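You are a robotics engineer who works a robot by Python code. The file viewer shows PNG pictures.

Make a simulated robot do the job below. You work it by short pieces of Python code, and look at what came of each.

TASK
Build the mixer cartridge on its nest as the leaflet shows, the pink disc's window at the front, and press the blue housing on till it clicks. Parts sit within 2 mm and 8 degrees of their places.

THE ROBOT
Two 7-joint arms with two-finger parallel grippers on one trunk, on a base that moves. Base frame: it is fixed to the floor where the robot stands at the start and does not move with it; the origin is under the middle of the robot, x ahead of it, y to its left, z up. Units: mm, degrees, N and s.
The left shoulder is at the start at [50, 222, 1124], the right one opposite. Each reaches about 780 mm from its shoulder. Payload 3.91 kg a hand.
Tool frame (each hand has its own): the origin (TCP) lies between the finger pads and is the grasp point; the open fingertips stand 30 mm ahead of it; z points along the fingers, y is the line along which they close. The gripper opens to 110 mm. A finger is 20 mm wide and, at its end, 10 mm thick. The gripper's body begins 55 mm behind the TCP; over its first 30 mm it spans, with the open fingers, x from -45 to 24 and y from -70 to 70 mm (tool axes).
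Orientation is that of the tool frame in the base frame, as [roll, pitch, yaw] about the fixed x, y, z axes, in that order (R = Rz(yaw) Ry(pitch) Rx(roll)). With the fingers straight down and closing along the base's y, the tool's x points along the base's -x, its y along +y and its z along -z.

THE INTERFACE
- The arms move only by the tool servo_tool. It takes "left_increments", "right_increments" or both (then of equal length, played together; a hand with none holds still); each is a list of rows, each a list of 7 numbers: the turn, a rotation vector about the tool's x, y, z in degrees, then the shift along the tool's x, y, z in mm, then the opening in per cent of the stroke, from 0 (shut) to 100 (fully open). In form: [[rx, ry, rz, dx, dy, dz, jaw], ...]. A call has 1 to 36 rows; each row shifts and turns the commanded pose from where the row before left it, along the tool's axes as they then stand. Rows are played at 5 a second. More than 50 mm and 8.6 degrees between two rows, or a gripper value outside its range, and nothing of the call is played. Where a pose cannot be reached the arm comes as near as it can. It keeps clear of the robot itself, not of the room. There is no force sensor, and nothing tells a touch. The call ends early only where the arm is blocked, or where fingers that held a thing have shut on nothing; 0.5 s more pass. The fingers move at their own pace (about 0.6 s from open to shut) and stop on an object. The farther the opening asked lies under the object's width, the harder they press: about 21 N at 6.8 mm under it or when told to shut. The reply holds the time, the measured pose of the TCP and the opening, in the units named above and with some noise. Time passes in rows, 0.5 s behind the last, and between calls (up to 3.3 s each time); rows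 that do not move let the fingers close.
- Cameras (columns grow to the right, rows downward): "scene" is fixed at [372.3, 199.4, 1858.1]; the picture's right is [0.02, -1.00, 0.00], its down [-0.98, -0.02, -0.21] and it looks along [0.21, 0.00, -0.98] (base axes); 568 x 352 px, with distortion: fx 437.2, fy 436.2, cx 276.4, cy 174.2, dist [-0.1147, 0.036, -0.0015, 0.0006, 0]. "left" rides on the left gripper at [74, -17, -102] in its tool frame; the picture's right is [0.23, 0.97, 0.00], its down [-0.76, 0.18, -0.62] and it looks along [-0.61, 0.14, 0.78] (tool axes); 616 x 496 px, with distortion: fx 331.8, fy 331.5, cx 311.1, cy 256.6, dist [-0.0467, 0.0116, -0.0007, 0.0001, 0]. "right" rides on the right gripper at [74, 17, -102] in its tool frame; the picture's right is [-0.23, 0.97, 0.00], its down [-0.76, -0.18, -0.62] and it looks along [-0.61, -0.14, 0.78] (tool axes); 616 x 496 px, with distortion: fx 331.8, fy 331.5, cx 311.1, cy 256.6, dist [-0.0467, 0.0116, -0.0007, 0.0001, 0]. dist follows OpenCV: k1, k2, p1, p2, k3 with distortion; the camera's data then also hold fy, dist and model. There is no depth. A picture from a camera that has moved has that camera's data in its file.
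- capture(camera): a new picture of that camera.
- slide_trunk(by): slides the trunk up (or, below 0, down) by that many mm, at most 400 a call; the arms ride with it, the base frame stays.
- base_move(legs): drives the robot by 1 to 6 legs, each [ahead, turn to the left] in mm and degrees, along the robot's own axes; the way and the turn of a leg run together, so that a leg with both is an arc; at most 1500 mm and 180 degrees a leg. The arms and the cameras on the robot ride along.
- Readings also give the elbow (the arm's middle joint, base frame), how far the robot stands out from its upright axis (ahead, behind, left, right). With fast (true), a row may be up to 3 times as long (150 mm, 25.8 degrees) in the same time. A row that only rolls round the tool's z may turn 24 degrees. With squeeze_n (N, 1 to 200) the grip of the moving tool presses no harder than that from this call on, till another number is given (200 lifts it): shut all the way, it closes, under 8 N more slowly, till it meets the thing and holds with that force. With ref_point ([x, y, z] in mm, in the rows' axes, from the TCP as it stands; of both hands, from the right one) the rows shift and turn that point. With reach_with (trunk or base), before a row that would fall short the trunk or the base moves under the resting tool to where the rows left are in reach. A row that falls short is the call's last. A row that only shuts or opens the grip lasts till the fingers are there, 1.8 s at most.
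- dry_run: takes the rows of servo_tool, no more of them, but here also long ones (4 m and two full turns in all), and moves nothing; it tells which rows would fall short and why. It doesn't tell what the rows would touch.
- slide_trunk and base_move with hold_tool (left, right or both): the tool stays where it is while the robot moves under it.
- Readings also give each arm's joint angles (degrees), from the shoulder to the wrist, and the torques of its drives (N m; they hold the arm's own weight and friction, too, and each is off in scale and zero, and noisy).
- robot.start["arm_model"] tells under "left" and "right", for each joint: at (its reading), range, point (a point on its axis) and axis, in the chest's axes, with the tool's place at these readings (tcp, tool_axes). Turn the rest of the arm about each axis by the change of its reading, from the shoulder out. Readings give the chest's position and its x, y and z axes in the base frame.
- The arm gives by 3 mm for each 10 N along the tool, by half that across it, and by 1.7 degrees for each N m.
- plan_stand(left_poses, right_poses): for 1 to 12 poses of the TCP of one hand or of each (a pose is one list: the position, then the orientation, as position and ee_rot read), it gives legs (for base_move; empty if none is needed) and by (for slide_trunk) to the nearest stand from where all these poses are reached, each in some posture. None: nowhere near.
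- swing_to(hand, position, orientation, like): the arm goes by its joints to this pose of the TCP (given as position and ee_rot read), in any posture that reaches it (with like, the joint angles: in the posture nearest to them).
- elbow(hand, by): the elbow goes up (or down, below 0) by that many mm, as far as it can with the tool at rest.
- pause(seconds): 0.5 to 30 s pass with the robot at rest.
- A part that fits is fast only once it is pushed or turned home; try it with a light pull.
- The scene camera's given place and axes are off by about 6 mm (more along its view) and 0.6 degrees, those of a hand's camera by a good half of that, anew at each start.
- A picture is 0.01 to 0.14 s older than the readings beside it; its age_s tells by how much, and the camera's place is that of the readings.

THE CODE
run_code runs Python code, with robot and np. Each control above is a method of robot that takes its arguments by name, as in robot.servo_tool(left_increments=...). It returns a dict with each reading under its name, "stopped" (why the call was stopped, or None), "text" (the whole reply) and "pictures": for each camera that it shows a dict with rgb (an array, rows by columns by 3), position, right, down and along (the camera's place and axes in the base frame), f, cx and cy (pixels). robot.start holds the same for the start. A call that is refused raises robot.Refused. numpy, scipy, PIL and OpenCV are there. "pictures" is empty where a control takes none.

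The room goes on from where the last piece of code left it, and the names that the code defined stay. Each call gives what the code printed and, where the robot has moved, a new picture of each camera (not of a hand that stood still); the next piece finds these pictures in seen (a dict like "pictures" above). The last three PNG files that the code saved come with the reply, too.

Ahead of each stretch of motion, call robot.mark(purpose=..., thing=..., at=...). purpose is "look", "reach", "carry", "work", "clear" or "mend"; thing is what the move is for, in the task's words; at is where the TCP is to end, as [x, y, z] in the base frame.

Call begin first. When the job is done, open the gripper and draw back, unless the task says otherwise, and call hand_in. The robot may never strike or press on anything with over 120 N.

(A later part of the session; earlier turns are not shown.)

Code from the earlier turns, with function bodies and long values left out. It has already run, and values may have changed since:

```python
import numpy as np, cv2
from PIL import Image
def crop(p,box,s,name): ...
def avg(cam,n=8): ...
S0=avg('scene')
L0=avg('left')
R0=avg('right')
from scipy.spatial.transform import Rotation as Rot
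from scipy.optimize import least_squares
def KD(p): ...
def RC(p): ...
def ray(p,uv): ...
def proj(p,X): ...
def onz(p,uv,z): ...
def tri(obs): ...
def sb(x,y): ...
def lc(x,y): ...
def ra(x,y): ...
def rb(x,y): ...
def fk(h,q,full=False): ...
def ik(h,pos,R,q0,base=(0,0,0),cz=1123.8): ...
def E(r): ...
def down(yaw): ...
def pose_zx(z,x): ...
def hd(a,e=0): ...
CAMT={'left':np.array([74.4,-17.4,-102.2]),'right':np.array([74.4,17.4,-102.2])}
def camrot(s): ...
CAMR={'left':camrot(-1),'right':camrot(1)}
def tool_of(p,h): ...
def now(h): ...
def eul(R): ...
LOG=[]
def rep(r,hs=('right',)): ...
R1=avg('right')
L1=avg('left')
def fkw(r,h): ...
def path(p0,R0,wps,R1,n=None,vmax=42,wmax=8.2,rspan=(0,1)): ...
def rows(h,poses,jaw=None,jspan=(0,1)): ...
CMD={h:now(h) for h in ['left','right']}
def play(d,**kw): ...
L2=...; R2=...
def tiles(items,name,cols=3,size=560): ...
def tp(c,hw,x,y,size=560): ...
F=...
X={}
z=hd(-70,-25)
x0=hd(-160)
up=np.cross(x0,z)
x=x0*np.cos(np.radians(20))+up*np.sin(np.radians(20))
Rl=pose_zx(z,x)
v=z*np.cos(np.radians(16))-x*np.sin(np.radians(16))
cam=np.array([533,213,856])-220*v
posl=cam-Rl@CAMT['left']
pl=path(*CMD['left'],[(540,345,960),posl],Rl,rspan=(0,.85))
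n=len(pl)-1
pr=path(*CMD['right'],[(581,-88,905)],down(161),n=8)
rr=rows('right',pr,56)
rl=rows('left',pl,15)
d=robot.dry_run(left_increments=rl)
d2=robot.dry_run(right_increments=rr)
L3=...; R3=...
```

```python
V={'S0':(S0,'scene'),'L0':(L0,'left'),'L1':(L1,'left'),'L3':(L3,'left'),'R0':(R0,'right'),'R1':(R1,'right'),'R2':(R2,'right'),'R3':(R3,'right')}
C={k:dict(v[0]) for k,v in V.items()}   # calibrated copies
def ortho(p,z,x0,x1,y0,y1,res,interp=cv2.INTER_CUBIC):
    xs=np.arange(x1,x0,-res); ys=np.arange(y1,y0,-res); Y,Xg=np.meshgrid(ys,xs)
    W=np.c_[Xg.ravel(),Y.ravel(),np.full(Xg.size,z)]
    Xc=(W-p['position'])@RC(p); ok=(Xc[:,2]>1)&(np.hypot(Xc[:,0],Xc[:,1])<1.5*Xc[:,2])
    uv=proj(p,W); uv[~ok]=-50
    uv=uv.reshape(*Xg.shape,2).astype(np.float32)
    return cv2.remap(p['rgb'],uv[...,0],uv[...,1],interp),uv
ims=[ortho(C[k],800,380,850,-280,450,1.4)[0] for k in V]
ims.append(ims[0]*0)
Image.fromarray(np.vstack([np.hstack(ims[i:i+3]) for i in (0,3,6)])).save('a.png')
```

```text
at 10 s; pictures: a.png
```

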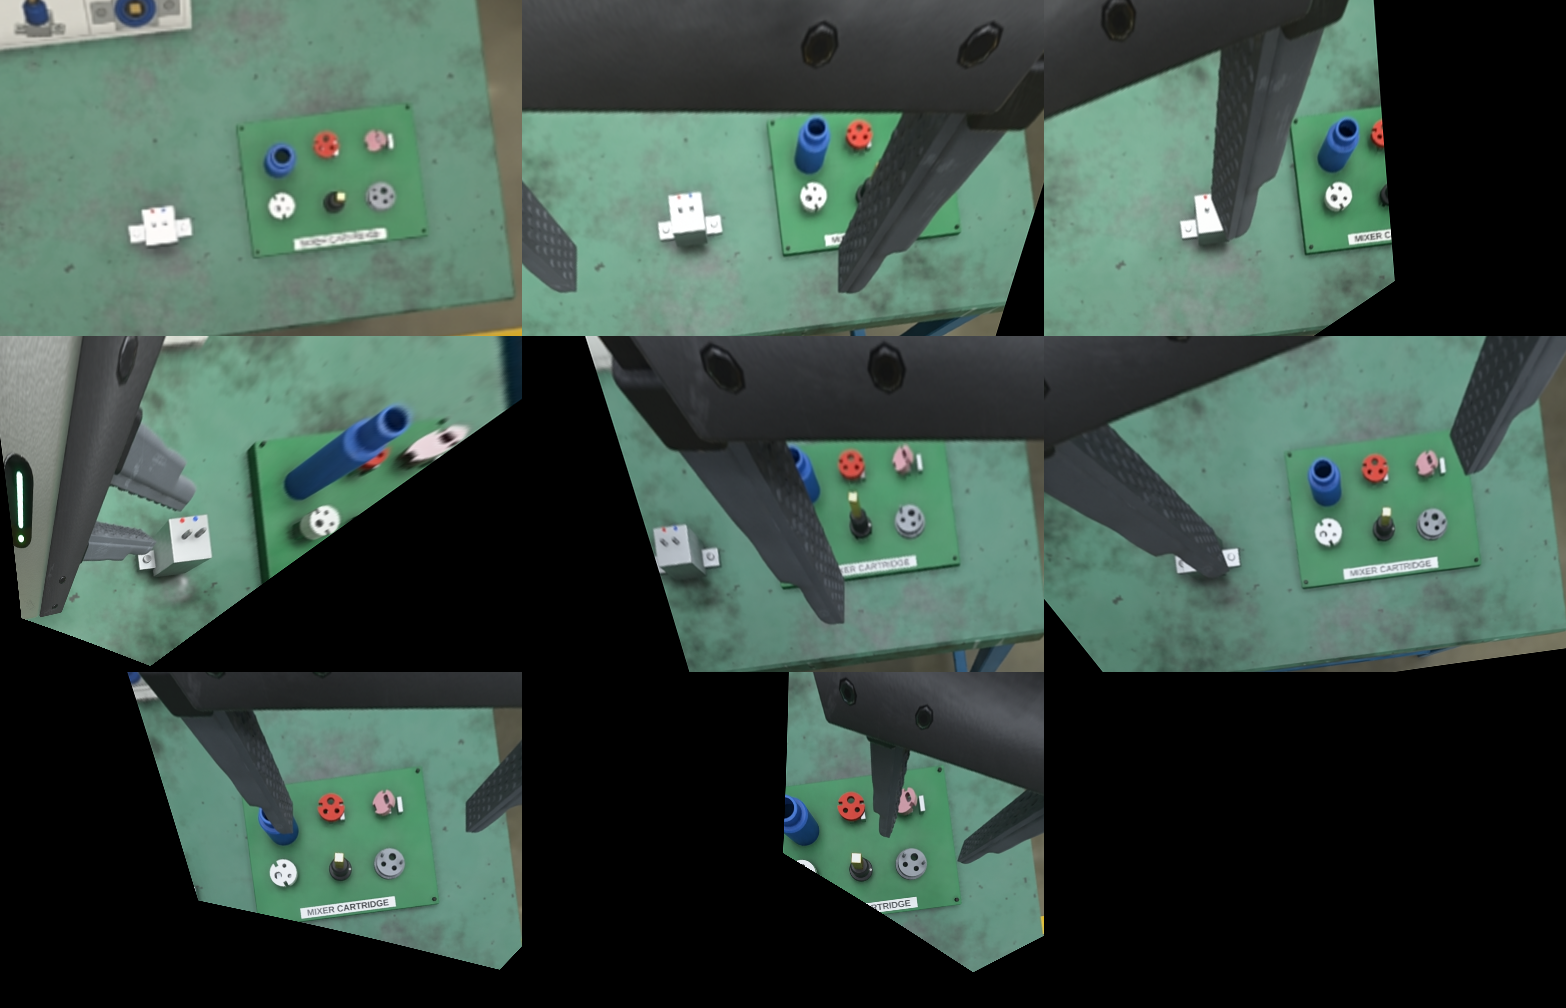

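```python
import itertools,time
from scipy import ndimage as ndi
WID={'S0':0,'L0':110,'L1':110,'L3':16,'R0':110,'R1':110,'R2':110,'R3':62}
BOX=(370,800,-270,430); RES=0.6
ZP={'table':800.,'label':806.}
TRAY=np.array([(490,93),(674,116),(706,-136),(520,-160)],float)
def fillhull(m,p,pts):
    pts=np.array(pts,float); Xc=(pts-p['position'])@RC(p); ok=(Xc[:,2]>5)&(np.hypot(Xc[:,0],Xc[:,1])<2.2*Xc[:,2])
    if ok.sum()<3: return
    cv2.fillConvexPoly(m,cv2.convexHull(proj(p,pts[ok]).round().astype(np.int32)),0)
def boxpts(x,y,z): return np.array(list(itertools.product(x,y,z)),float)
def cyl(c,r,z0,z1,n=16): a=np.linspace(0,2*np.pi,n,endpoint=False); return np.array([(c[0]+r*np.cos(t),c[1]+r*np.sin(t),z) for t in a for z in (z0,z1)])
OBJ={'nest':cyl((533,213),38,798,838),'ears':boxpts((515,552),(163,263),(800,808)),'blue':cyl((622,52),24,805,857),'stem':cyl((570,-24),18,805,862),'pink':cyl((650,-78),22,805,825),'red':cyl((648,-13),22,805,822),'white':cyl((562,50),22,805,822),'grey':cyl((580,-89),22,805,822)}
HELD={}
def vmask(k):
    p=C[k];h=V[k][1]; m=np.full(p['rgb'].shape[:2],255,np.uint8)
    for o in OBJ.values(): fillhull(m,p,o)
    if h!='scene':
        t,R=tool_of(V[k][0],h); w=WID[k]/2
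        for s in (1,-1): fillhull(m,p,np.r_[boxpts((-14,14),(s*(w-4),s*(w+14)),(34,)),boxpts((-16,16),(s*(w-4),s*(w+24)),(10,-55))]@R.T+t)
        if k in HELD: fillhull(m,p,cyl((0,0),24,0,30+HELD[k])@R.T+t)
        poly=[(0,410),(50,340),(550,262),(616,290),(616,496),(0,496)] if h=='right' else [(0,265),(40,245),(560,335),(616,390),(616,496),(0,496)]
        cv2.fillPoly(m,[np.array(poly,np.int32)],0)
        if h=='right' and k not in('R0','R1','R2'):
            t,R=CMD['left']; fillhull(m,p,boxpts((-16,16),(-32,32),(34,-55))@R.T+t); fillhull(m,p,boxpts((-50,95),(-70,70),(-50,-220))@R.T+t)
    m[:2]=0;m[-2:]=0;m[:,:2]=0;m[:,-2:]=0
    return m
def w2o(P): P=np.array(P,float); return np.c_[(BOX[3]-P[:,1])/RES,(BOX[1]-P[:,0])/RES]
def o2w(uv,z): uv=np.atleast_2d(uv); return np.c_[BOX[1]-uv[:,1]*RES,BOX[3]-uv[:,0]*RES,np.full(len(uv),z)]
OR={}
def prep(k):
    m=vmask(k); OR[k]={}
    for pl_ in ZP:
        im,uv=ortho(C[k],ZP[pl_],*BOX,RES); mm=cv2.remap(m,uv[...,0],uv[...,1],cv2.INTER_NEAREST)
        reg=np.zeros_like(mm)
        if pl_=='table':
            cv2.fillPoly(reg,[w2o([(440,-265),(800,-220),(800,175),(775,430),(360,430)]).astype(np.int32)],255); cv2.fillPoly(reg,[w2o(TRAY).astype(np.int32)],0)
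            m2=np.full_like(m,255); fillhull(m2,C[k],np.array([(*(TRAY[i]*(1-s)+TRAY[(i+1)%4]*s),808) for i in range(4) for s in np.linspace(0,1,12)])); mm&=cv2.remap(m2,uv[...,0],uv[...,1],cv2.INTER_NEAREST)
        else: cv2.fillPoly(reg,[w2o([(497,48),(530,52),(548,-95),(515,-99)]).astype(np.int32)],255)
        g=np.log(im[...,1].astype(np.float32)+20); g=cv2.GaussianBlur(g,(0,0),1.3)-cv2.GaussianBlur(g,(0,0),6)
        OR[k][pl_]=(g,mm&reg)
def match(a,b,srch=12,thr=.85,nmax=40):
    out=[]
    for pl_ in ZP:
        ga,ma=OR[a][pl_];gb,mb=OR[b][pl_]; hw=16
        m=cv2.erode(ma&mb,np.ones((2*hw+5,2*hw+5),np.uint8)); e=hw+srch+1; m[:e]=0;m[-e:]=0;m[:,:e]=0;m[:,-e:]=0
        if m.sum()==0: continue
        pts=cv2.goodFeaturesToTrack(ga,nmax*2 if pl_=='table' else 6,0.01,24,mask=m,blockSize=9)
        if pts is None: continue
        o=[]
        for x,y in pts[:,0].astype(int):
            T=ga[y-hw:y+hw+1,x-hw:x+hw+1]
            if T.std()<0.004: continue
            s=cv2.matchTemplate(gb[y-hw-srch:y+hw+srch+1,x-hw-srch:x+hw+srch+1],T,cv2.TM_CCOEFF_NORMED)
            j,i=np.unravel_index(s.argmax(),s.shape)
            if s[j,i]<thr or min(i,j)==0 or max(i,j)==2*srch: continue
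            gx=(s[j,i+1]-s[j,i-1])/2;gy=(s[j+1,i]-s[j-1,i])/2
            hxy=(s[j+1,i+1]-s[j+1,i-1]-s[j-1,i+1]+s[j-1,i-1])/4
            H=np.array([[s[j,i+1]+s[j,i-1]-2*s[j,i],hxy],[hxy,s[j+1,i]+s[j-1,i]-2*s[j,i]]])
            if np.linalg.eigvalsh(H).max()>-0.012: continue
            d=-np.linalg.solve(H,[gx,gy])
            if abs(d).max()>1: continue
            o.append((proj(C[a],o2w(np.array([x,y]),ZP[pl_]))[0],proj(C[b],o2w(np.array([x+i-srch+d[0],y+j-srch+d[1]]),ZP[pl_]))[0]))
        if len(o)>=2: o=np.array(o[:nmax]); out.append((a,b,pl_,o[:,0],o[:,1]))
    return out
PTS={}   # name -> {view: uv}
PRI={k:tool_of(v[0],v[1]) for k,v in V.items() if v[1]!='scene'}
def fuse(r,h):
    ps=[r[h+'_cam'],(np.array(r[h+'_position']),E(r[h+'_ee_rot'])),fkw(r,h)]
    return np.mean([p[0] for p in ps],0),Rot.from_matrix([p[1] for p in ps]).mean().as_matrix()
st=dict(robot.start); st['left_cam']=PRI['L0']; st['right_cam']=PRI['R0']
for k,rr_ in [('L0',st),('R0',st),('L1',LOG[0]),('R1',LOG[0]),('R2',LOG[1]),('L3',LOG[2]),('R3',LOG[3])]: PRI[k]=fuse(rr_,V[k][1])
SIG={'L0':1.,'R0':1.,'L1':.9,'R1':.9}
PAR={'left':np.zeros(6),'right':np.zeros(6)}; XP={}
def camfrom(k,par):
    p,h=V[k]; q=dict(p); d=par[k]
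    if h=='scene': pos=p['position']+d[:3]; M=Rot.from_rotvec(d[3:],degrees=True).as_matrix()@RC(p)
    else:
        t,R=PRI[k]; t=t+d[:3]; R=Rot.from_rotvec(d[3:],degrees=True).as_matrix()@R; e=par[h]
        pos=t+R@(CAMT[h]+e[:3]); M=R@Rot.from_rotvec(e[3:],degrees=True).as_matrix()@CAMR[h]; q['tool']=(t,R)
    q['position']=pos; q['right'],q['down'],q['along']=M.T; q['M']=M; return q
def nrm(p,uv):
    K,D=KD(p); n=cv2.undistortPointsIter(np.array(uv,float).reshape(-1,1,2),K,D,None,None,(3,50,1e-9)).reshape(-1,2); return np.c_[n,np.ones(len(n))]
EXTRA=[]
def BA(free=None,verbose=True):
    for k in V: PAR.setdefault(k,np.zeros(6))
    full=free is None
    keys=list(V)+['left','right'] if full else list(free)
    pn=[n for n in PTS if len(PTS[n])>=2] if full else []
    for n in pn:
        if n not in XP: XP[n]=tri([(C[k],np.array(uv)) for k,uv in PTS[n].items()])[0]
    MM=[(a,b,pl_,nrm(C[a],ua),nrm(C[b],ub)) for a,b,pl_,ua,ub in MATCH if a in keys or b in keys]
    OB=[(n,k,nrm(C[k],uv)[0]) for n in PTS if n in XP for k,uv in PTS[n].items() if k in keys]
    def unpack(x):
        par=dict(PAR); par.update({k:x[6*i:6*i+6] for i,k in enumerate(keys)}); o=6*len(keys); zp=dict(ZP); xp=dict(XP)
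        if full: zp={'table':x[o],'label':x[o+1]}; xp.update({n:x[o+2+3*i:o+5+3*i] for i,n in enumerate(pn)})
        return par,zp,xp
    cache={}
    def getc(k,par):
        key=(par[k].tobytes(),par[V[k][1]].tobytes() if V[k][1]!='scene' else 0)
        if (k,key) not in cache: cache[(k,key)]=camfrom(k,par)
        return cache[(k,key)]
    mc={}
    def f(x,split=False):
        par,zp,xp=unpack(x); cs={k:getc(k,par) for k in V}; r1=[np.zeros(0)];r2=[np.zeros(0)];r3=[]
        for im,(a,b,pl_,na,nb) in enumerate(MM):
            A_,B_=cs[a],cs[b]; key=(im,id(A_),id(B_),zp[pl_])
            if key not in mc:
                da=na@A_['M'].T; db=nb@B_['M'].T
                ta=(zp[pl_]-A_['position'][2])/da[:,2]; tb=(zp[pl_]-B_['position'][2])/db[:,2]
                e=(A_['position']+da*ta[:,None]-B_['position']-db*tb[:,None])[:,:2]
                sa=ta/A_['f']*np.linalg.norm(da,axis=1)/abs(da[:,2]); sb_=tb/B_['f']*np.linalg.norm(db,axis=1)/abs(db[:,2])
                e=(e/(0.3*np.hypot(sa,sb_))[:,None]).ravel(); mc[key]=e/(1+e*e)**.3
            r1.append(mc[key])
        for n,k,u in OB:
            Xc=(xp[n]-cs[k]['position'])@cs[k]['M']; r2.append((Xc[:2]/Xc[2]-u[:2])*cs[k]['f']/0.3)
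        for k in keys:
            if k in('left','right'): r3.append(par[k]/[2,2,2,.25,.25,.25])
            elif V[k][1]=='scene': r3.append(par[k]/[6,6,10,.6,.6,.6])
            else: s=SIG.get(k,.4); r3.append(par[k]/[s,s,.35,.08,.08,.1*s/.4])
        if full:
            for g in EXTRA: r3.append(g(par))
        if split: return np.concatenate(r1),r2[1:],np.concatenate(r3)
        return np.concatenate(r1+r2+r3)
    x0=np.concatenate([PAR[k] for k in keys]+([[ZP['table'],ZP['label']]]+[XP[n] for n in pn] if full else []))
    s=least_squares(f,x0,method='trf',x_scale='jac',max_nfev=12,ftol=1e-5)
    par,zp,xp=unpack(s.x); PAR.update(par); ZP.update(zp); XP.update(xp)
    for k in V: C[k]=camfrom(k,PAR)
    sd=np.sqrt(np.diag(np.linalg.inv(s.jac.T@s.jac)))
    r1,r2,r3=f(s.x,True)
    if verbose:
        print('match n',len(r1)//2,'rms',r1.std().round(2) if len(r1) else 0,'prior rms',r3.std().round(2),{k:round(float(v),2) for k,v in ZP.items()},sd[6*len(keys):6*len(keys)+2].round(2))
        for i,k in enumerate(keys): print(k,PAR[k].round(2),'sd',sd[6*i:6*i+6].round(2))
        for (n,k,u),e in zip(OB,r2):
            if abs(e).max()>2.5: print('bad',n,k,(e*.3).round(1))
np.set_printoptions(suppress=True,linewidth=170)
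t0=time.time()
for it,sr in enumerate([22,8]):
    for k in V: prep(k)
    MATCH=[m for a,b in itertools.combinations(V,2) for m in match(b,a,sr)]
    print([(m[0],m[1],m[2][0],len(m[3])) for m in MATCH]); BA(); print(time.time()-t0)
```

```text
[('L0', 'S0', 't', 40), ('L1', 'S0', 't', 40), ('L3', 'S0', 't', 11), ('R0', 'S0', 't', 14), ('R1', 'S0', 't', 40), ('R2', 'S0', 't', 12), ('R3', 'S0', 't', 6), ('L1', 'L0', 't', 40), ('L3', 'L0', 't', 14), ('R0', 'L0', 't', 32), ('R1', 'L0', 't', 40), ('R2', 'L0', 't', 8), ('R3', 'L0', 't', 8), ('L3', 'L1', 't', 11), ('R0', 'L1', 't', 14), ('R1', 'L1', 't', 21), ('R1', 'L1', 'l', 3), ('R2', 'L1', 'l', 3), ('R0', 'L3', 't', 5), ('R1', 'L3', 't', 33), ('R2', 'L3', 't', 3), ('R3', 'L3', 't', 6), ('R1', 'R0', 't', 40), ('R1', 'R0', 'l', 4), ('R2', 'R0', 't', 14), ('R3', 'R0', 't', 11), ('R2', 'R1', 't', 33), ('R2', 'R1', 'l', 6), ('R3', 'R1', 't', 16), ('R3', 'R1', 'l', 2), ('R3', 'R2', 't', 15), ('R3', 'R2', 'l', 2)]
match n 547 rms 0.27 prior rms 0.53 {'table': 799.19, 'label': 807.56} [0.86 0.89]
S0 [-1.15 -0.55 10.41 -0.28 -0.28 -0.02] sd [3.17 2.99 1.74 0.16 0.17 0.1 ]
L0 [ 0.46 -0.33  0.   -0.05 -0.    0.01] sd [0.62 0.72 0.3  0.06 0.06 0.1 ]
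L1 [-0.   -0.29  0.12 -0.01 -0.02 -0.04] sd [0.57 0.66 0.3  0.06 0.07 0.1 ]
L3 [-0.14 -0.04 -0.13  0.05  0.07 -0.03] sd [0.36 0.39 0.34 0.07 0.07 0.08]
R0 [-0.26  0.86 -0.02  0.05  0.01  0.01] sd [0.6  0.58 0.3  0.06 0.07 0.08]
R1 [-0.23 -0.59 -0.03 -0.08  0.01 -0.04] sd [0.51 0.56 0.25 0.05 0.06 0.07]
R2 [ 0.37  0.05  0.1   0.01 -0.06  0.01] sd [0.29 0.3  0.23 0.06 0.06 0.07]
R3 [-0.21  0.08 -0.06  0.03  0.02 -0.02] sd [0.32 0.34 0.26 0.06 0.07 0.07]
left [ 0.85  2.33 -2.49 -0.15 -0.17 -0.33] sd [1.13 0.68 0.89 0.07 0.09 0.1 ]
right [-0.52  2.61  0.22 -0.19  0.13  0.03] sd [0.94 0.68 0.82 0.07 0.08 0.11]
2.2906851768493652
[('L0', 'S0', 't', 40), ('L1', 'S0', 't', 40), ('L3', 'S0', 't', 19), ('R0', 'S0', 't', 40), ('R1', 'S0', 't', 40), ('R2', 'S0', 't', 24), ('R3', 'S0', 't', 19), ('L1', 'L0', 't', 40), ('L3', 'L0', 't', 19), ('R0', 'L0', 't', 30), ('R1', 'L0', 't', 40), ('R2', 'L0', 't', 8), ('R3', 'L0', 't', 8), ('L3', 'L1', 't', 12), ('R0', 'L1', 't', 13), ('R1', 'L1', 't', 25), ('R1', 'L1', 'l', 3), ('R2', 'L1', 'l', 3), ('R0', 'L3', 't', 8), ('R1', 'L3', 't', 32), ('R3', 'L3', 't', 5), ('R1', 'R0', 't', 40), ('R1', 'R0', 'l', 4), ('R2', 'R0', 't', 13), ('R3', 'R0', 't', 11), ('R2', 'R1', 't', 30), ('R2', 'R1', 'l', 6), ('R3', 'R1', 't', 17), ('R3', 'R1', 'l', 2), ('R3', 'R2', 't', 16), ('R3', 'R2', 'l', 2)]
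match n 609 rms 0.28 prior rms 0.54 {'table': 799.3, 'label': 807.65} [0.84 0.88]
S0 [-1.5   0.53  9.94 -0.34 -0.3  -0.01] sd [2.95 2.65 1.7  0.14 0.16 0.09]
L0 [ 0.49 -0.32  0.02 -0.06 -0.01  0.  ] sd [0.62 0.72 0.3  0.06 0.06 0.1 ]
L1 [ 0.02 -0.3   0.1  -0.01 -0.02 -0.06] sd [0.57 0.66 0.3  0.06 0.07 0.1 ]
L3 [-0.16 -0.04 -0.13  0.05  0.07 -0.03] sd [0.36 0.39 0.34 0.07 0.07 0.08]
R0 [-0.25  0.82  0.02  0.05 -0.   -0.  ] sd [0.58 0.57 0.29 0.06 0.07 0.07]
R1 [-0.23 -0.57 -0.06 -0.08  0.   -0.04] sd [0.5  0.56 0.25 0.05 0.06 0.07]
R2 [ 0.37  0.04  0.12  0.01 -0.06  0.01] sd [0.29 0.3  0.23 0.06 0.06 0.07]
R3 [-0.21  0.09 -0.08  0.03  0.04 -0.01] sd [0.32 0.34 0.26 0.06 0.07 0.07]
left [ 0.94  2.36 -2.42 -0.13 -0.17 -0.35] sd [1.12 0.67 0.88 0.07 0.08 0.1 ]
right [-0.56  2.62  0.13 -0.19  0.15  0.01] sd [0.93 0.67 0.81 0.07 0.08 0.11]
4.5726728439331055
at 10 s; pictures: none, as the robot has not moved
```

```python
from PIL import ImageDraw
def tile2(items,name,cols=3,size=560):
    n=len(items);W=Image.new('RGB',(size*min(cols,n),size*((n+cols-1)//cols)))
    for i,it in enumerate(items):
        p,c,hw=it[:3]; o=it[3] if len(it)>3 else {}
        if len(c)==3: c=proj(p,np.array(c,float))
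        c=np.round(c).astype(int)
        im=Image.fromarray(p['rgb']).crop((c[0]-hw,c[1]-hw,c[0]+hw,c[1]+hw)).resize((size,size),Image.LANCZOS)
        if 'g' in o: im=Image.fromarray((255*(np.array(im)/255.)**o['g']).astype(np.uint8))
        dr=ImageDraw.Draw(im)
        for j,L in enumerate(o.get('l',[])):
            uv=(proj(p,np.atleast_2d(L))-(c-hw)+.5)*size/(2*hw)
            if len(uv)==1: dr.ellipse([*(uv[0]-2),*(uv[0]+2)],fill=(255,0,255))
            else: dr.line([tuple(u) for u in uv],fill=o.get('col',(255,255,0)),width=1)
        if 'r' in o: im=im.rotate(o['r'],Image.BICUBIC)
        W.paste(im,(size*(i%cols),size*(i//cols)))
    W.save(name)
def fing(k,w=None,tool=None):
    t,R=tool or C[k]['tool']; w=(w or WID[k])/2
    return [np.array([(10,s*w,0),(10,s*w,30),(-10,s*w,30),(-10,s*w,0)])@R.T+t for s in (1,-1)]+[np.array([(10,s*w,30),(10,s*(w+10),30)])@R.T+t for s in (1,-1)]
tile2([(C['R2'],(180,240),40,{'l':fing('R2'),'g':.6}),(C['R2'],(440,185),40,{'l':fing('R2'),'g':.6}),(C['R3'],(228,230),40,{'l':fing('R3'),'g':.6}),(C['R3'],(385,200),40,{'l':fing('R3'),'g':.6})],'a.png',2,800)
```

```text
at 10 s; pictures: a.png
```

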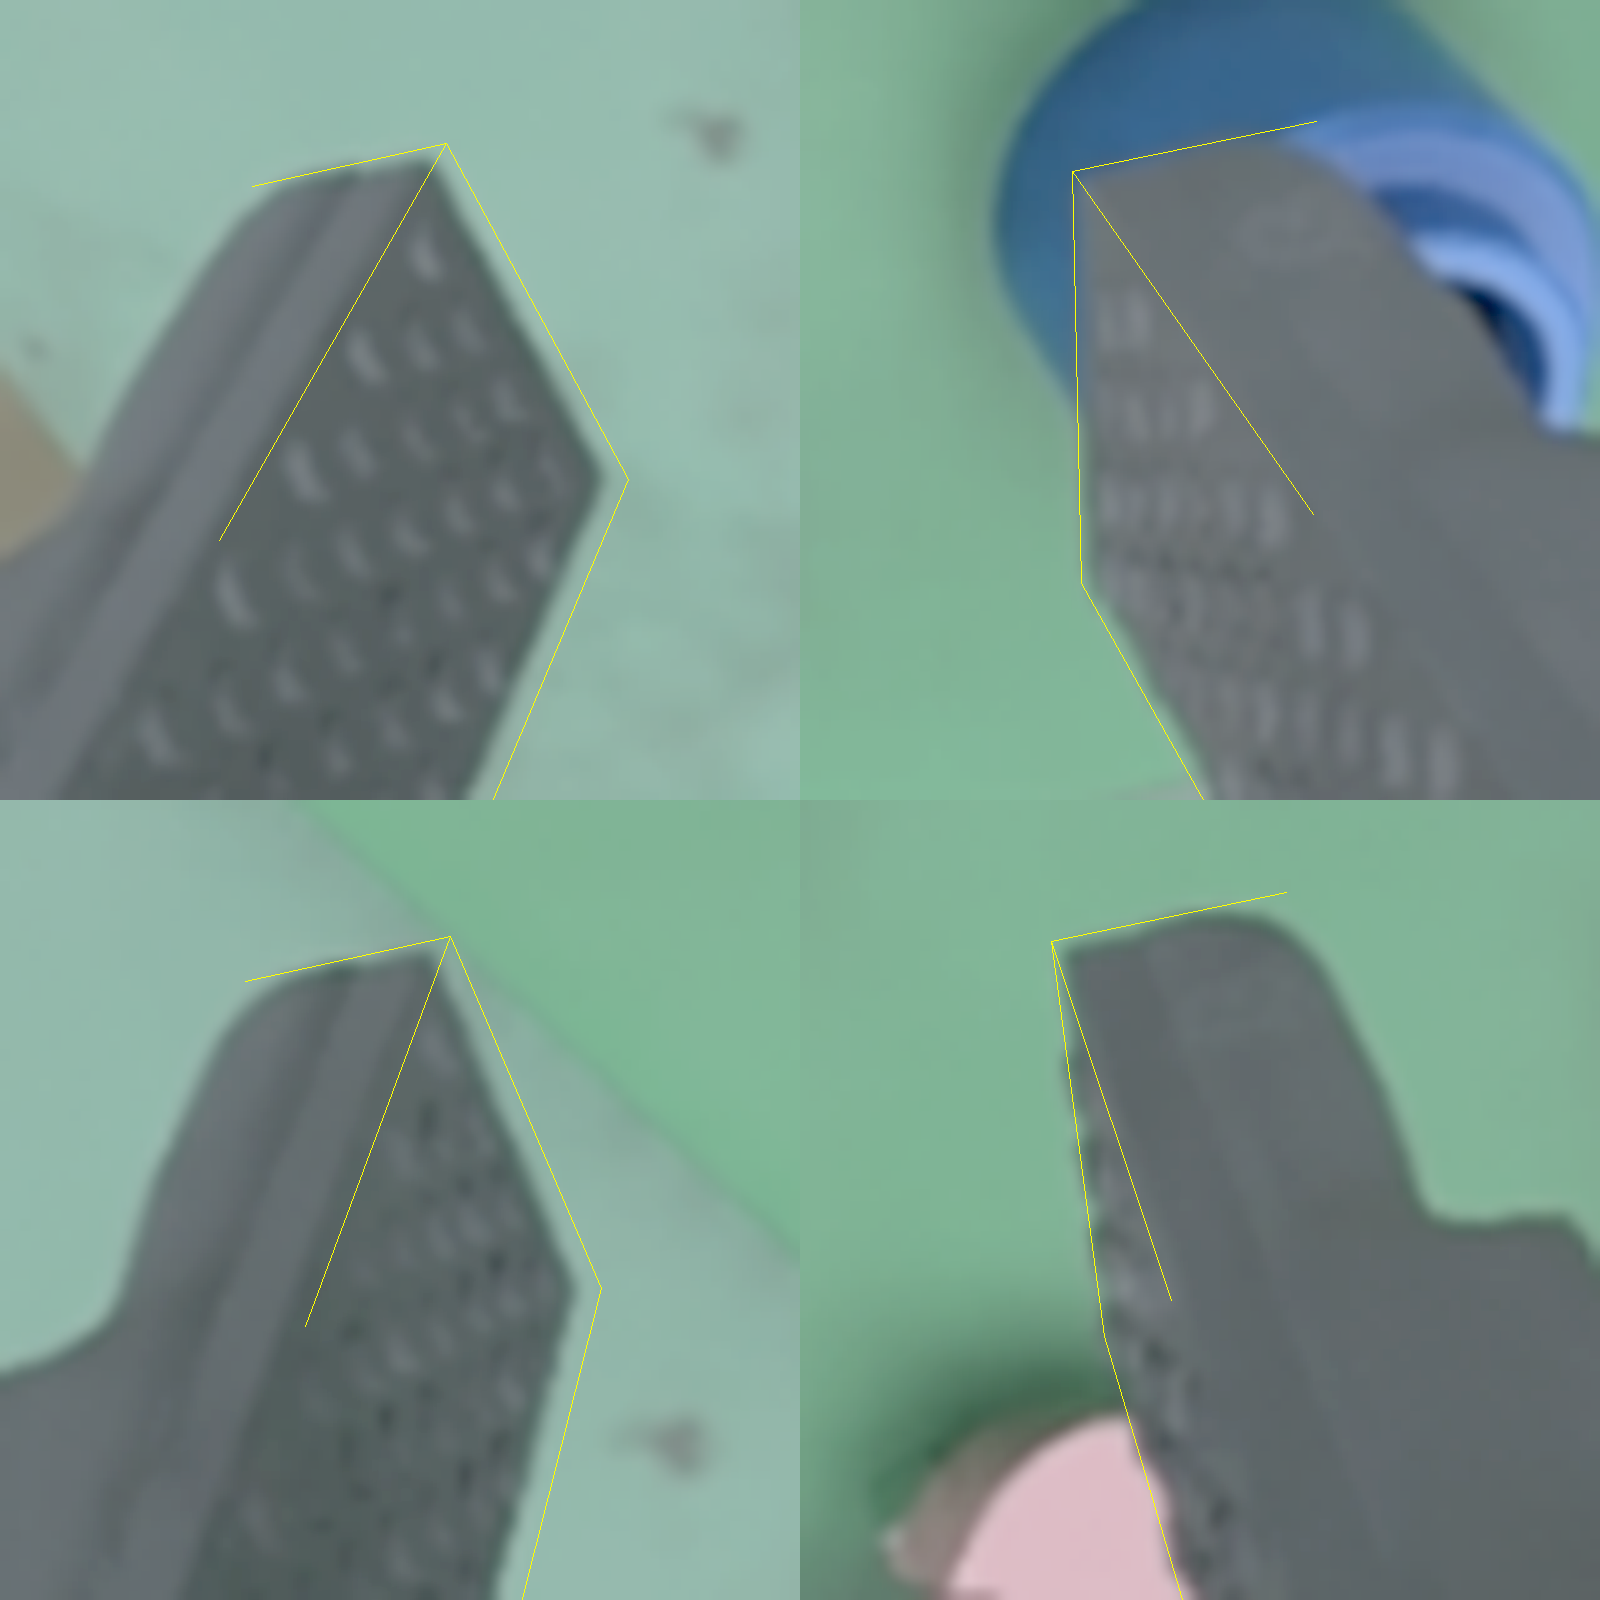

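```python
FO=[(110,-1,1,tp((180,240),40,430,160,800)),(110,-1,-1,tp((180,240),40,605,480,800)),(110,1,1,tp((440,185),40,1085,186,800)),(110,1,-1,tp((440,185),40,1093,583,800)),
    (61.9,-1,1,tp((228,230),40,435,954,800)),(61.9,-1,-1,tp((228,230),40,579,1290,800)),(61.9,1,1,tp((385,200),40,1062,954,800))]
FN=[nrm(R2,o[3])[0] for o in FO]
def fres(e,ins=0.7,hwid=9.75):
    M=Rot.from_rotvec(e[3:],degrees=True).as_matrix()@CAMR['right']; out=[]
    for (w,s,sx,uv),n_ in zip(FO,FN):
        Xc=(np.array([sx*hwid,s*(w/2+ins),30])-CAMT['right']-e[:3])@M; out.append((Xc[:2]/Xc[2]-n_[:2])*331.8)
    return np.concatenate(out)
s=least_squares(lambda x:fres(np.r_[x[:3],PAR['right'][3:]],x[3],x[4]),[0,0,0,.5,10]);print(s.x,s.fun.round(2))
fi,fh=s.x[3:]
EXTRA[:]=[lambda par:fres(par['right'],fi,fh)/0.6]
BA()
def blob(k,uv,rad,dark=True,ch=None):
    """centroid of a dark (or light) spot near uv"""
    g=C[k]['rgb'].astype(np.float32); g=g.mean(2) if ch is None else g@np.array(ch,np.float32)
    if not dark: g=-g
    uv=np.array(uv,float)
    for i in range(4):
        n=int(rad*8); d=np.arange(-n,n+1)/8.; dx,dy=np.meshgrid(d,d)
        a=cv2.remap(g,(uv[0]+dx).astype(np.float32),(uv[1]+dy).astype(np.float32),cv2.INTER_CUBIC); rr=np.hypot(dx,dy)
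        bg=np.median(a[(rr>rad*.85)&(rr<=rad)]); fg=np.percentile(a[rr<rad*.55],40)
        m=(a<(bg*.55+fg*.45))&(rr<=rad); lab,_=ndi.label(m); ids=np.bincount(lab[(rr<rad*.6)&m]).argmax(); m=ndi.binary_fill_holes(lab==ids)
        uv=uv+[dx[m].mean(),dy[m].mean()]
    return uv
def measure(n,X0,views,rmm,add=True,**kw):
    X0=np.array(X0,float); obs={}
    for k in views:
        obs[k]=blob(k,proj(C[k],X0),rmm*C[k]['f']/((X0-C[k]['position'])@C[k]['along']),**kw)
    t=tri([(C[k],uv) for k,uv in obs.items()]); print(n,t[0],np.array(t[1]).ravel())
    if add: PTS.setdefault(n,{}).update(obs)
    return t[0]
def g3(x,y,z,k='R3'): return onz(C[k],np.array([x/3-.5,y/3-.5]),z)
measure('g_s1',g3(867,454,817),['R0','R1','R2','R3','S0'],4.8)
measure('g_s2',g3(942,438,817),['R0','R1','R2','R3','S0'],4.8)
measure('g_big',g3(918,507,817),['R0','R1','R2','R3','S0'],6.5)
measure('r_s1',g3(1362,565,815),['R0','R1','R2','R3','L0'],4.8,ch=(1,0,0))
measure('r_s2',g3(1433,527,815),['R0','R1','R2','R3','L0'],4.8,ch=(1,0,0))
measure('r_big',g3(1417,592,815),['R0','R1','R2','R3','L0'],6.5,ch=(1,0,0))
measure('scrFR',g3(529,423,808.5),['R0','R1','R2','R3','S0'],4.2)
measure('scrBR',g3(1038,895,808.5),['R2','R3','S0'],4.2)
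measure('scrBL',g3(699,424,808.5,'L3'),['R1','L0','L1','L3','S0'],4.2)
measure('scrFL',onz(C['R1'],np.array([353,138.]),808.5),['R1','L0','L1','S0'],4.2)
measure('stemtop',g3(1263,295,857),['R0','R1','R2','R3','S0'],9,dark=False,ch=(0,0,1))
measure('stemdot',g3(1135,277,815),['R0','R1','R2','R3'],2.6,dark=False,ch=(1,0,0))
measure('rail',g3(1036,755,813),['R0','R1','R2','R3'],13,dark=False,ch=(0,0,1),add=False)
measure('reddot',g3(896,513,829,'L3'),['R0','L0','L3','S0'],3.2,ch=(-.7,1,0))
measure('bluedot',g3(883,466,829,'L3'),['R0','L0','L3','S0'],3.2,ch=(0,1,-.7))
```

```text
[-0.44354183  2.91359873  0.42531949  0.696777    9.58349099] [ 0.01  0.1   0.08  0.23 -0.04 -0.14 -0.05 -0.39 -0.1   0.06  0.13  0.13 -0.    0.05]
match n 609 rms 0.28 prior rms 0.5 {'table': 799.21, 'label': 807.57} [0.53 0.6 ]
S0 [-1.34  0.64  9.48 -0.34 -0.28  0.  ] sd [2.88 2.59 1.52 0.14 0.16 0.07]
L0 [ 0.51 -0.42 -0.03 -0.05 -0.    0.01] sd [0.61 0.6  0.28 0.06 0.06 0.1 ]
L1 [ 0.07 -0.38  0.05 -0.   -0.02 -0.05] sd [0.55 0.57 0.29 0.06 0.07 0.1 ]
L3 [-0.22  0.08 -0.11  0.04  0.06 -0.02] sd [0.35 0.36 0.32 0.07 0.07 0.08]
R0 [-0.11  0.76  0.02  0.06 -0.01 -0.02] sd [0.56 0.52 0.29 0.06 0.06 0.07]
R1 [-0.03 -0.59 -0.06 -0.07  0.01 -0.06] sd [0.39 0.39 0.24 0.05 0.06 0.06]
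R2 [ 0.41  0.02  0.14  0.01 -0.06 -0.01] sd [0.29 0.28 0.23 0.06 0.06 0.06]
R3 [-0.26  0.04 -0.01  0.03  0.04 -0.02] sd [0.3  0.28 0.25 0.06 0.07 0.06]
left [ 0.91  2.55 -2.28 -0.13 -0.16 -0.36] sd [0.74 0.6  0.65 0.07 0.08 0.09]
right [-0.42  2.88  0.38 -0.18  0.15 -0.01] sd [0.24 0.23 0.3  0.06 0.07 0.08]
g_s1 [571.6 -93.3 817.2] [ 0.1 -0.1  0.1  0.  -0.   0.1 -0.1  0.2  0.   0. ]
g_s2 [576.8 -79.2 817.3] [ 0.  -0.1  0.1  0.   0.1  0.1  0.1  0.1  0.1  0. ]
g_big [586.3 -90.8 817.1] [-0.1  0.   0.   0.   0.1  0.1  0.   0.2 -0.   0.1]
r_s1 [645.3 -18.1 819.6] [-0.   0.1 -0.  -0.   0.  -0.  -0.  -0.   0.  -0. ]
r_s2 [644.7  -3.1 819.6] [-0.  -0.1 -0.  -0.1  0.   0.1  0.2  0.  -0.   0. ]
r_big [657.7 -10.  820.2] [ 0.  -0.1 -0.  -0.   0.1  0.1  0.2  0.2 -0.  -0.1]
scrFR [ 532.2 -149.7  807.8] [-0.   0.  -0.1  0.   0.1  0.1  0.  -0.  -0.   0. ]
scrBR [ 706.1 -127.   807.8] [ 0.2  0.  -0.  -0.   0.1  0. ]
scrBL [675.8 106.3 807.8] [ 0.1  0.  -0.1  0.1  0.   0.   0.2 -0.1 -0.  -0. ]
scrFL [501.8  83.9 807.5] [ 0.   0.1 -0.   0.1  0.1 -0.   0.1  0. ]
stemtop [570.4 -22.3 858.9] [-0.1  0.   0.  -0.   0.1  0.   0.1  0.2 -0.   0.1]
stemdot [569.9 -34.9 818.2] [ 0. -0. -0. -0.  0. -0.  0.  0.]
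rail [ 656.3 -101.5  815.1] [ 0.  -0.   0.1 -0.1 -0.   0.1 -0.1  0.2]
reddot [555.3 231.1 829.3] [-0.   0.1 -0.1 -0.1 -0.2  0.1 -0.1  0. ]
bluedot [557.2 216.1 829.5] [ 0.1  0.1  0.1 -0.4 -0.4 -0.2 -0.  -0.2]
at 10 s; pictures: none, as the robot has not moved
```

```python
BA(verbose=False)
def otile(items,name,cols=3,size=560):
    """items: (cam, centre xyz, half width mm, heading of the picture's up, opts)"""
    n=len(items);W=Image.new('RGB',(size*min(cols,n),size*((n+cols-1)//cols)))
    for i,it in enumerate(items):
        p,c,hw,h=it[:4]; o=it[4] if len(it)>4 else {}
        d=(np.arange(size)+.5-size/2)*2*hw/size; u,v=np.meshgrid(d,d)
        eu,ev=(hd(h-90),-hd(h)) if np.ndim(h)==0 else h
        uv=proj(p,np.array(c,float)+u.reshape(-1,1)*eu+v.reshape(-1,1)*ev).reshape(size,size,2).astype(np.float32)
        a=cv2.remap(p['rgb'],uv[...,0],uv[...,1],cv2.INTER_LANCZOS4)
        if 'g' in o: a=(255*(a/255.)**o['g']).astype(np.uint8)
        im=Image.fromarray(a); dr=ImageDraw.Draw(im); sc=size/2/hw
        for gx in range(-50,51,5):
            for gy in range(-50,51,5):
                x,y=size/2+gx*sc,size/2+gy*sc; e=6 if gx==0 and gy==0 else 2
                dr.line([(x-e,y),(x+e,y)],fill=(255,0,255)); dr.line([(x,y-e),(x,y+e)],fill=(255,0,255))
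        for cx,cy,rr in o.get('c',[]): dr.ellipse([size/2+(cx-rr)*sc,size/2+(cy-rr)*sc,size/2+(cx+rr)*sc,size/2+(cy+rr)*sc],outline=(255,255,0))
        W.paste(im,(size*(i%cols),size*(i//cols)))
    W.save(name)
def ang(d): return np.degrees(np.arctan2(d[1],d[0]))
print('tray',ang(XP['scrBR']-XP['scrFR']),ang(XP['scrFL']-XP['scrFR'])-90,'nest',ang(XP['reddot']-XP['bluedot'])-90)
for s in 'gr':
    m=(XP[s+'_s1']+XP[s+'_s2'])/2; print(s,ang(XP[s+'_big']-m),ang(XP[s+'_s2']-XP[s+'_s1'])-90,np.linalg.norm(XP[s+'_big']-m),m)
gm=(XP['g_s1']+XP['g_s2'])/2; gc=gm+5.5*hd(-20.4); gc[2]=817.2
nd=(XP['reddot']+XP['bluedot'])/2; nc=nd-24*hd(7.4); nc[2]=829.2
print(gc,nc)
otile([(C['R3'],gc,25,159.6,{'c':[(0,0,16),(-7.5,-5.5,3),(7.5,-5.5,3),(0,7.5,4.5)]}),(C['R3'],gc-[0,0,6],25,159.6,{'c':[(0,0,19)]}),(C['R0'],gc-[0,0,6],25,159.6,{'c':[(0,0,19)]}),(C['L3'],nc,35,7.4),(C['R0'],nc,35,7.4),(C['L0'],nc,35,7.4)],'a.png')
tile2([(C['R3'],gc,42),(C['L3'],nc,50,{'r':-70})],'b.png',2,840)
```

```text
tray 7.4166978948261715 7.428910643026754 nest 7.943580827963004
g -20.731010748080404 -20.115905085842826 12.931178470522669 [574.09866791 -86.25615814 817.26319256]
r 2.7411767762634685 2.4756275298058057 12.669619291950582 [645.02538566 -10.66938357 819.49886849]
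[579.25371885 -88.1733044  817.2       ] [532.36979812 220.4707105  829.2       ]
at 10 s; pictures: a.png, b.png
```

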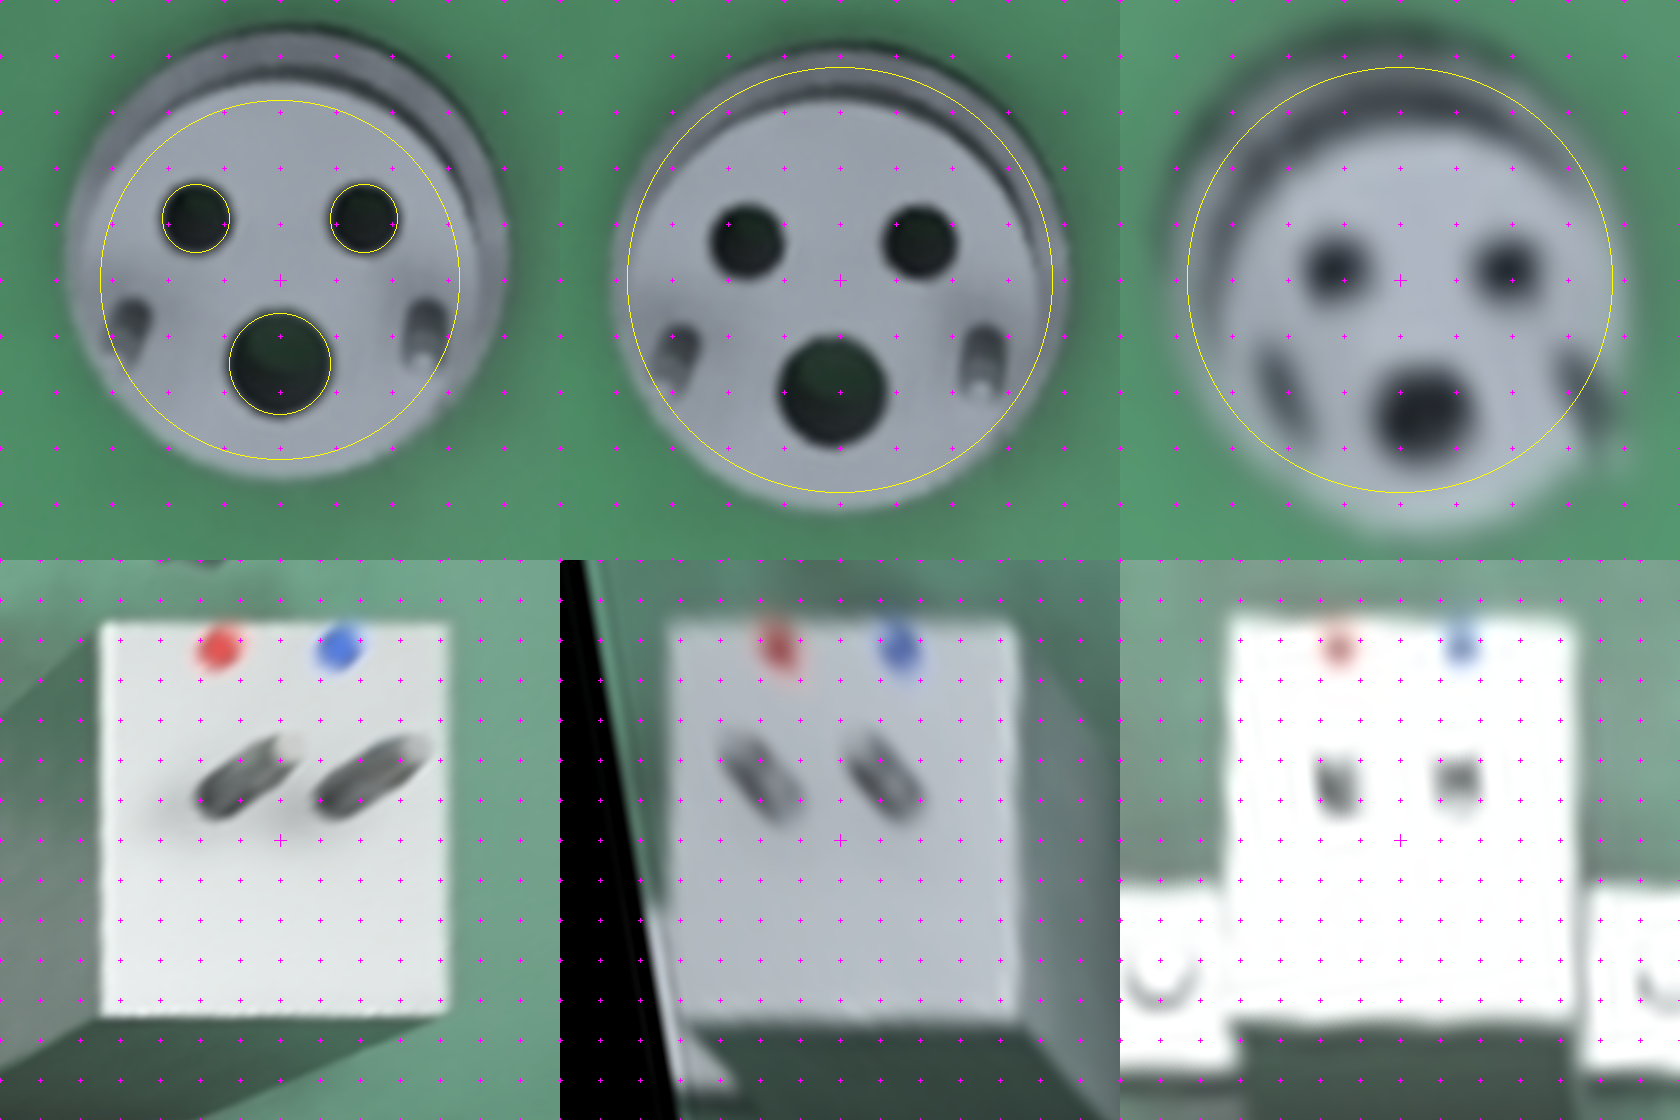

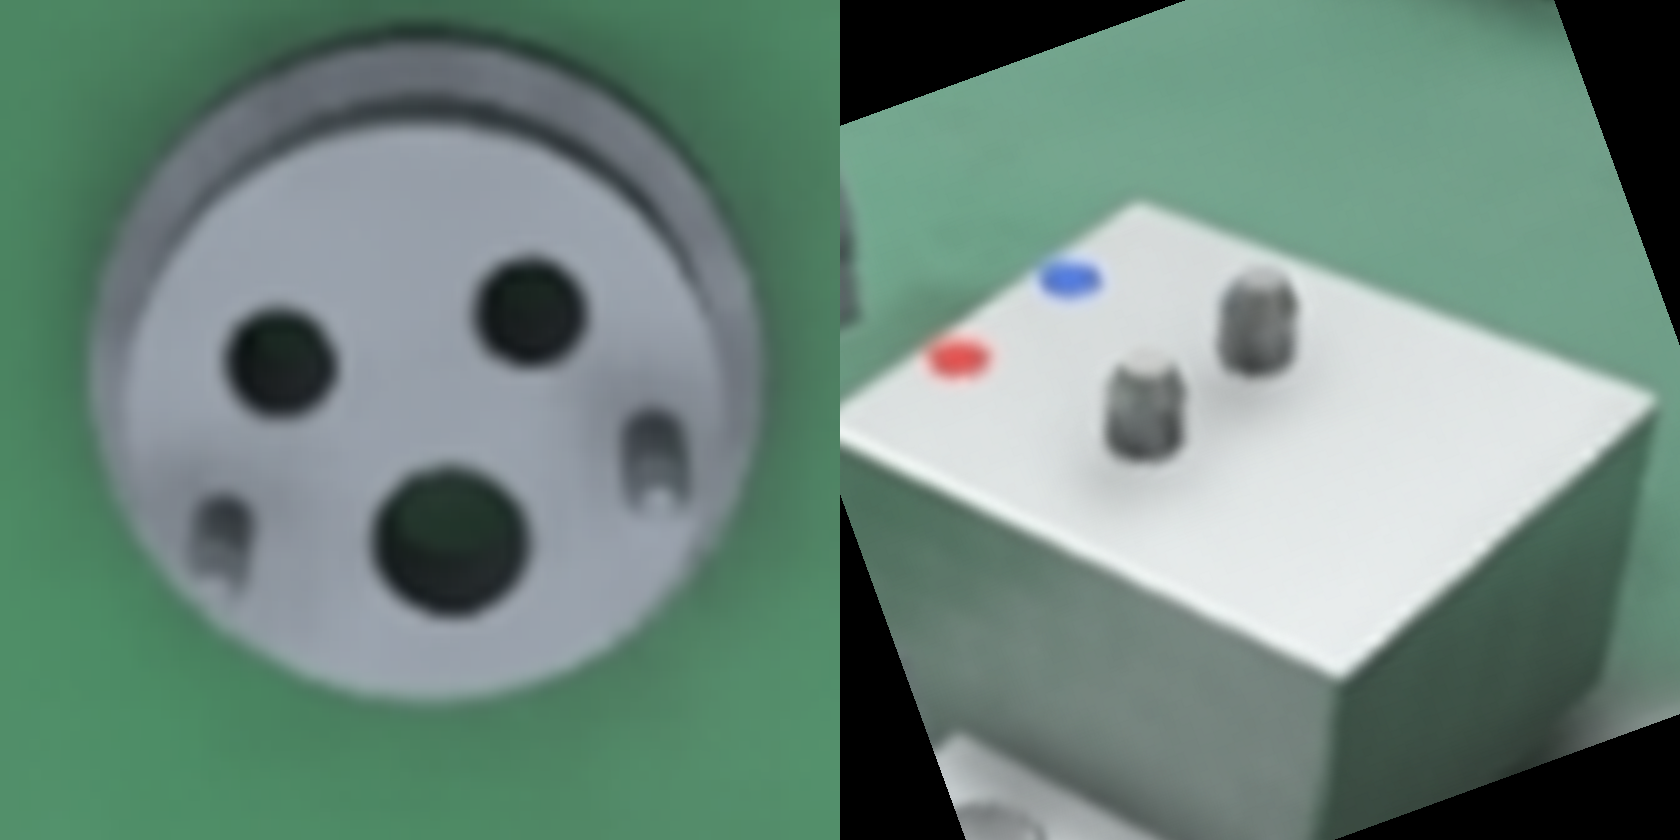

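```python
def snap(name,h='right',r=None,held=None,n=6,fit=True):
    r=r or LOG[-1]; p=avg(h,n); V[name]=(p,h); WID[name]=r[h+'_grip_width']
    if h+'_cam' not in r: r[h+'_cam']=tool_of(p,h)
    PRI[name]=fuse(r,h); PAR[name]=np.zeros(6)
    if held is not None: HELD[name]=held
    C[name]=camfrom(name,PAR)
    if fit:
        prep(name); ms=[m for k in REF if k!=name for m in match(name,k,8,nmax=25)]; MATCH.extend(ms); BA([name],False)
        t,R=C[name]['tool']; print(name,'matches',sum(len(m[3]) for m in ms),'adj',PAR[name].round(2),'tool',t.round(2),eul(R),'err',(t-CMD[h][0]).round(2),Rot.from_matrix(R@CMD[h][1].T).as_rotvec(degrees=True).round(2))
    return C[name]
REF=['L0','L3','R0','R1','R2','R3','S0']
def go(wps,R=None,jaw=None,h='right',n=None,jspan=(0,1),rspan=(0,1),vmax=42,check=False,**kw):
    R=CMD[h][1] if R is None else R
    p=path(*CMD[h],wps,R,n=n,rspan=rspan,vmax=vmax); rw=rows(h,p,jaw,jspan)
    if check:
        d=robot.dry_run(**{h+'_increments':rw}); assert 'every row' in d['text'],d['text']
    return play({h:(p,rw)},**kw)
def grip(jaw,h='right',**kw): return play({h:([CMD[h]],[[0,0,0,0,0,0,float(jaw)]])},**kw)
def mark(p,t,at): robot.mark(purpose=p,thing=t,at=[round(float(v),1) for v in at])
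t,R=C['R3']['tool']; print(t,eul(R)); CMD['right']=(t.copy(),R.copy())
tg=np.array([579.25,-88.2,838.6])
mark('reach','grey base of the mixer cartridge',tg)
r=go([tg],down(159.6),jaw=50,n=6)
c=snap('R4')
tile2([(c,gc,90,{'l':fing('R4')})],'a.png',1,900)
```

```text
[580.92196546 -87.42032264 905.97799253] [-179.94   -0.01  161.  ]
right cam-pose [579.94 -87.98 838.43] [-179.79   -0.1   159.56] read [580.2, -87.8, 839.4] [-179.8, -0.2, 159.6] w 56.1 
  q [81.2, 62.8, -98.1, 110.8, -99.6, 76.8, -88.1] tq [8.97, 0.43, 5.52, 0.88, -0.16, -0.09, -0.16] t 11.5 chest [107.3, 22.3, 1124.3]
  err right [ 0.69  0.22 -0.17] [-0.16  0.17 -0.04] fk [580.5 -87.6 838.2]
R4 matches 34 adj [-0.17 -0.38 -0.04 -0.01 -0.01 -0.02] tool [580.04 -88.17 838.63] [-179.8    -0.09  159.52] err [0.79 0.03 0.03] [-0.15  0.16 -0.08]
at 12 s; pictures: scene, right, a.png
```

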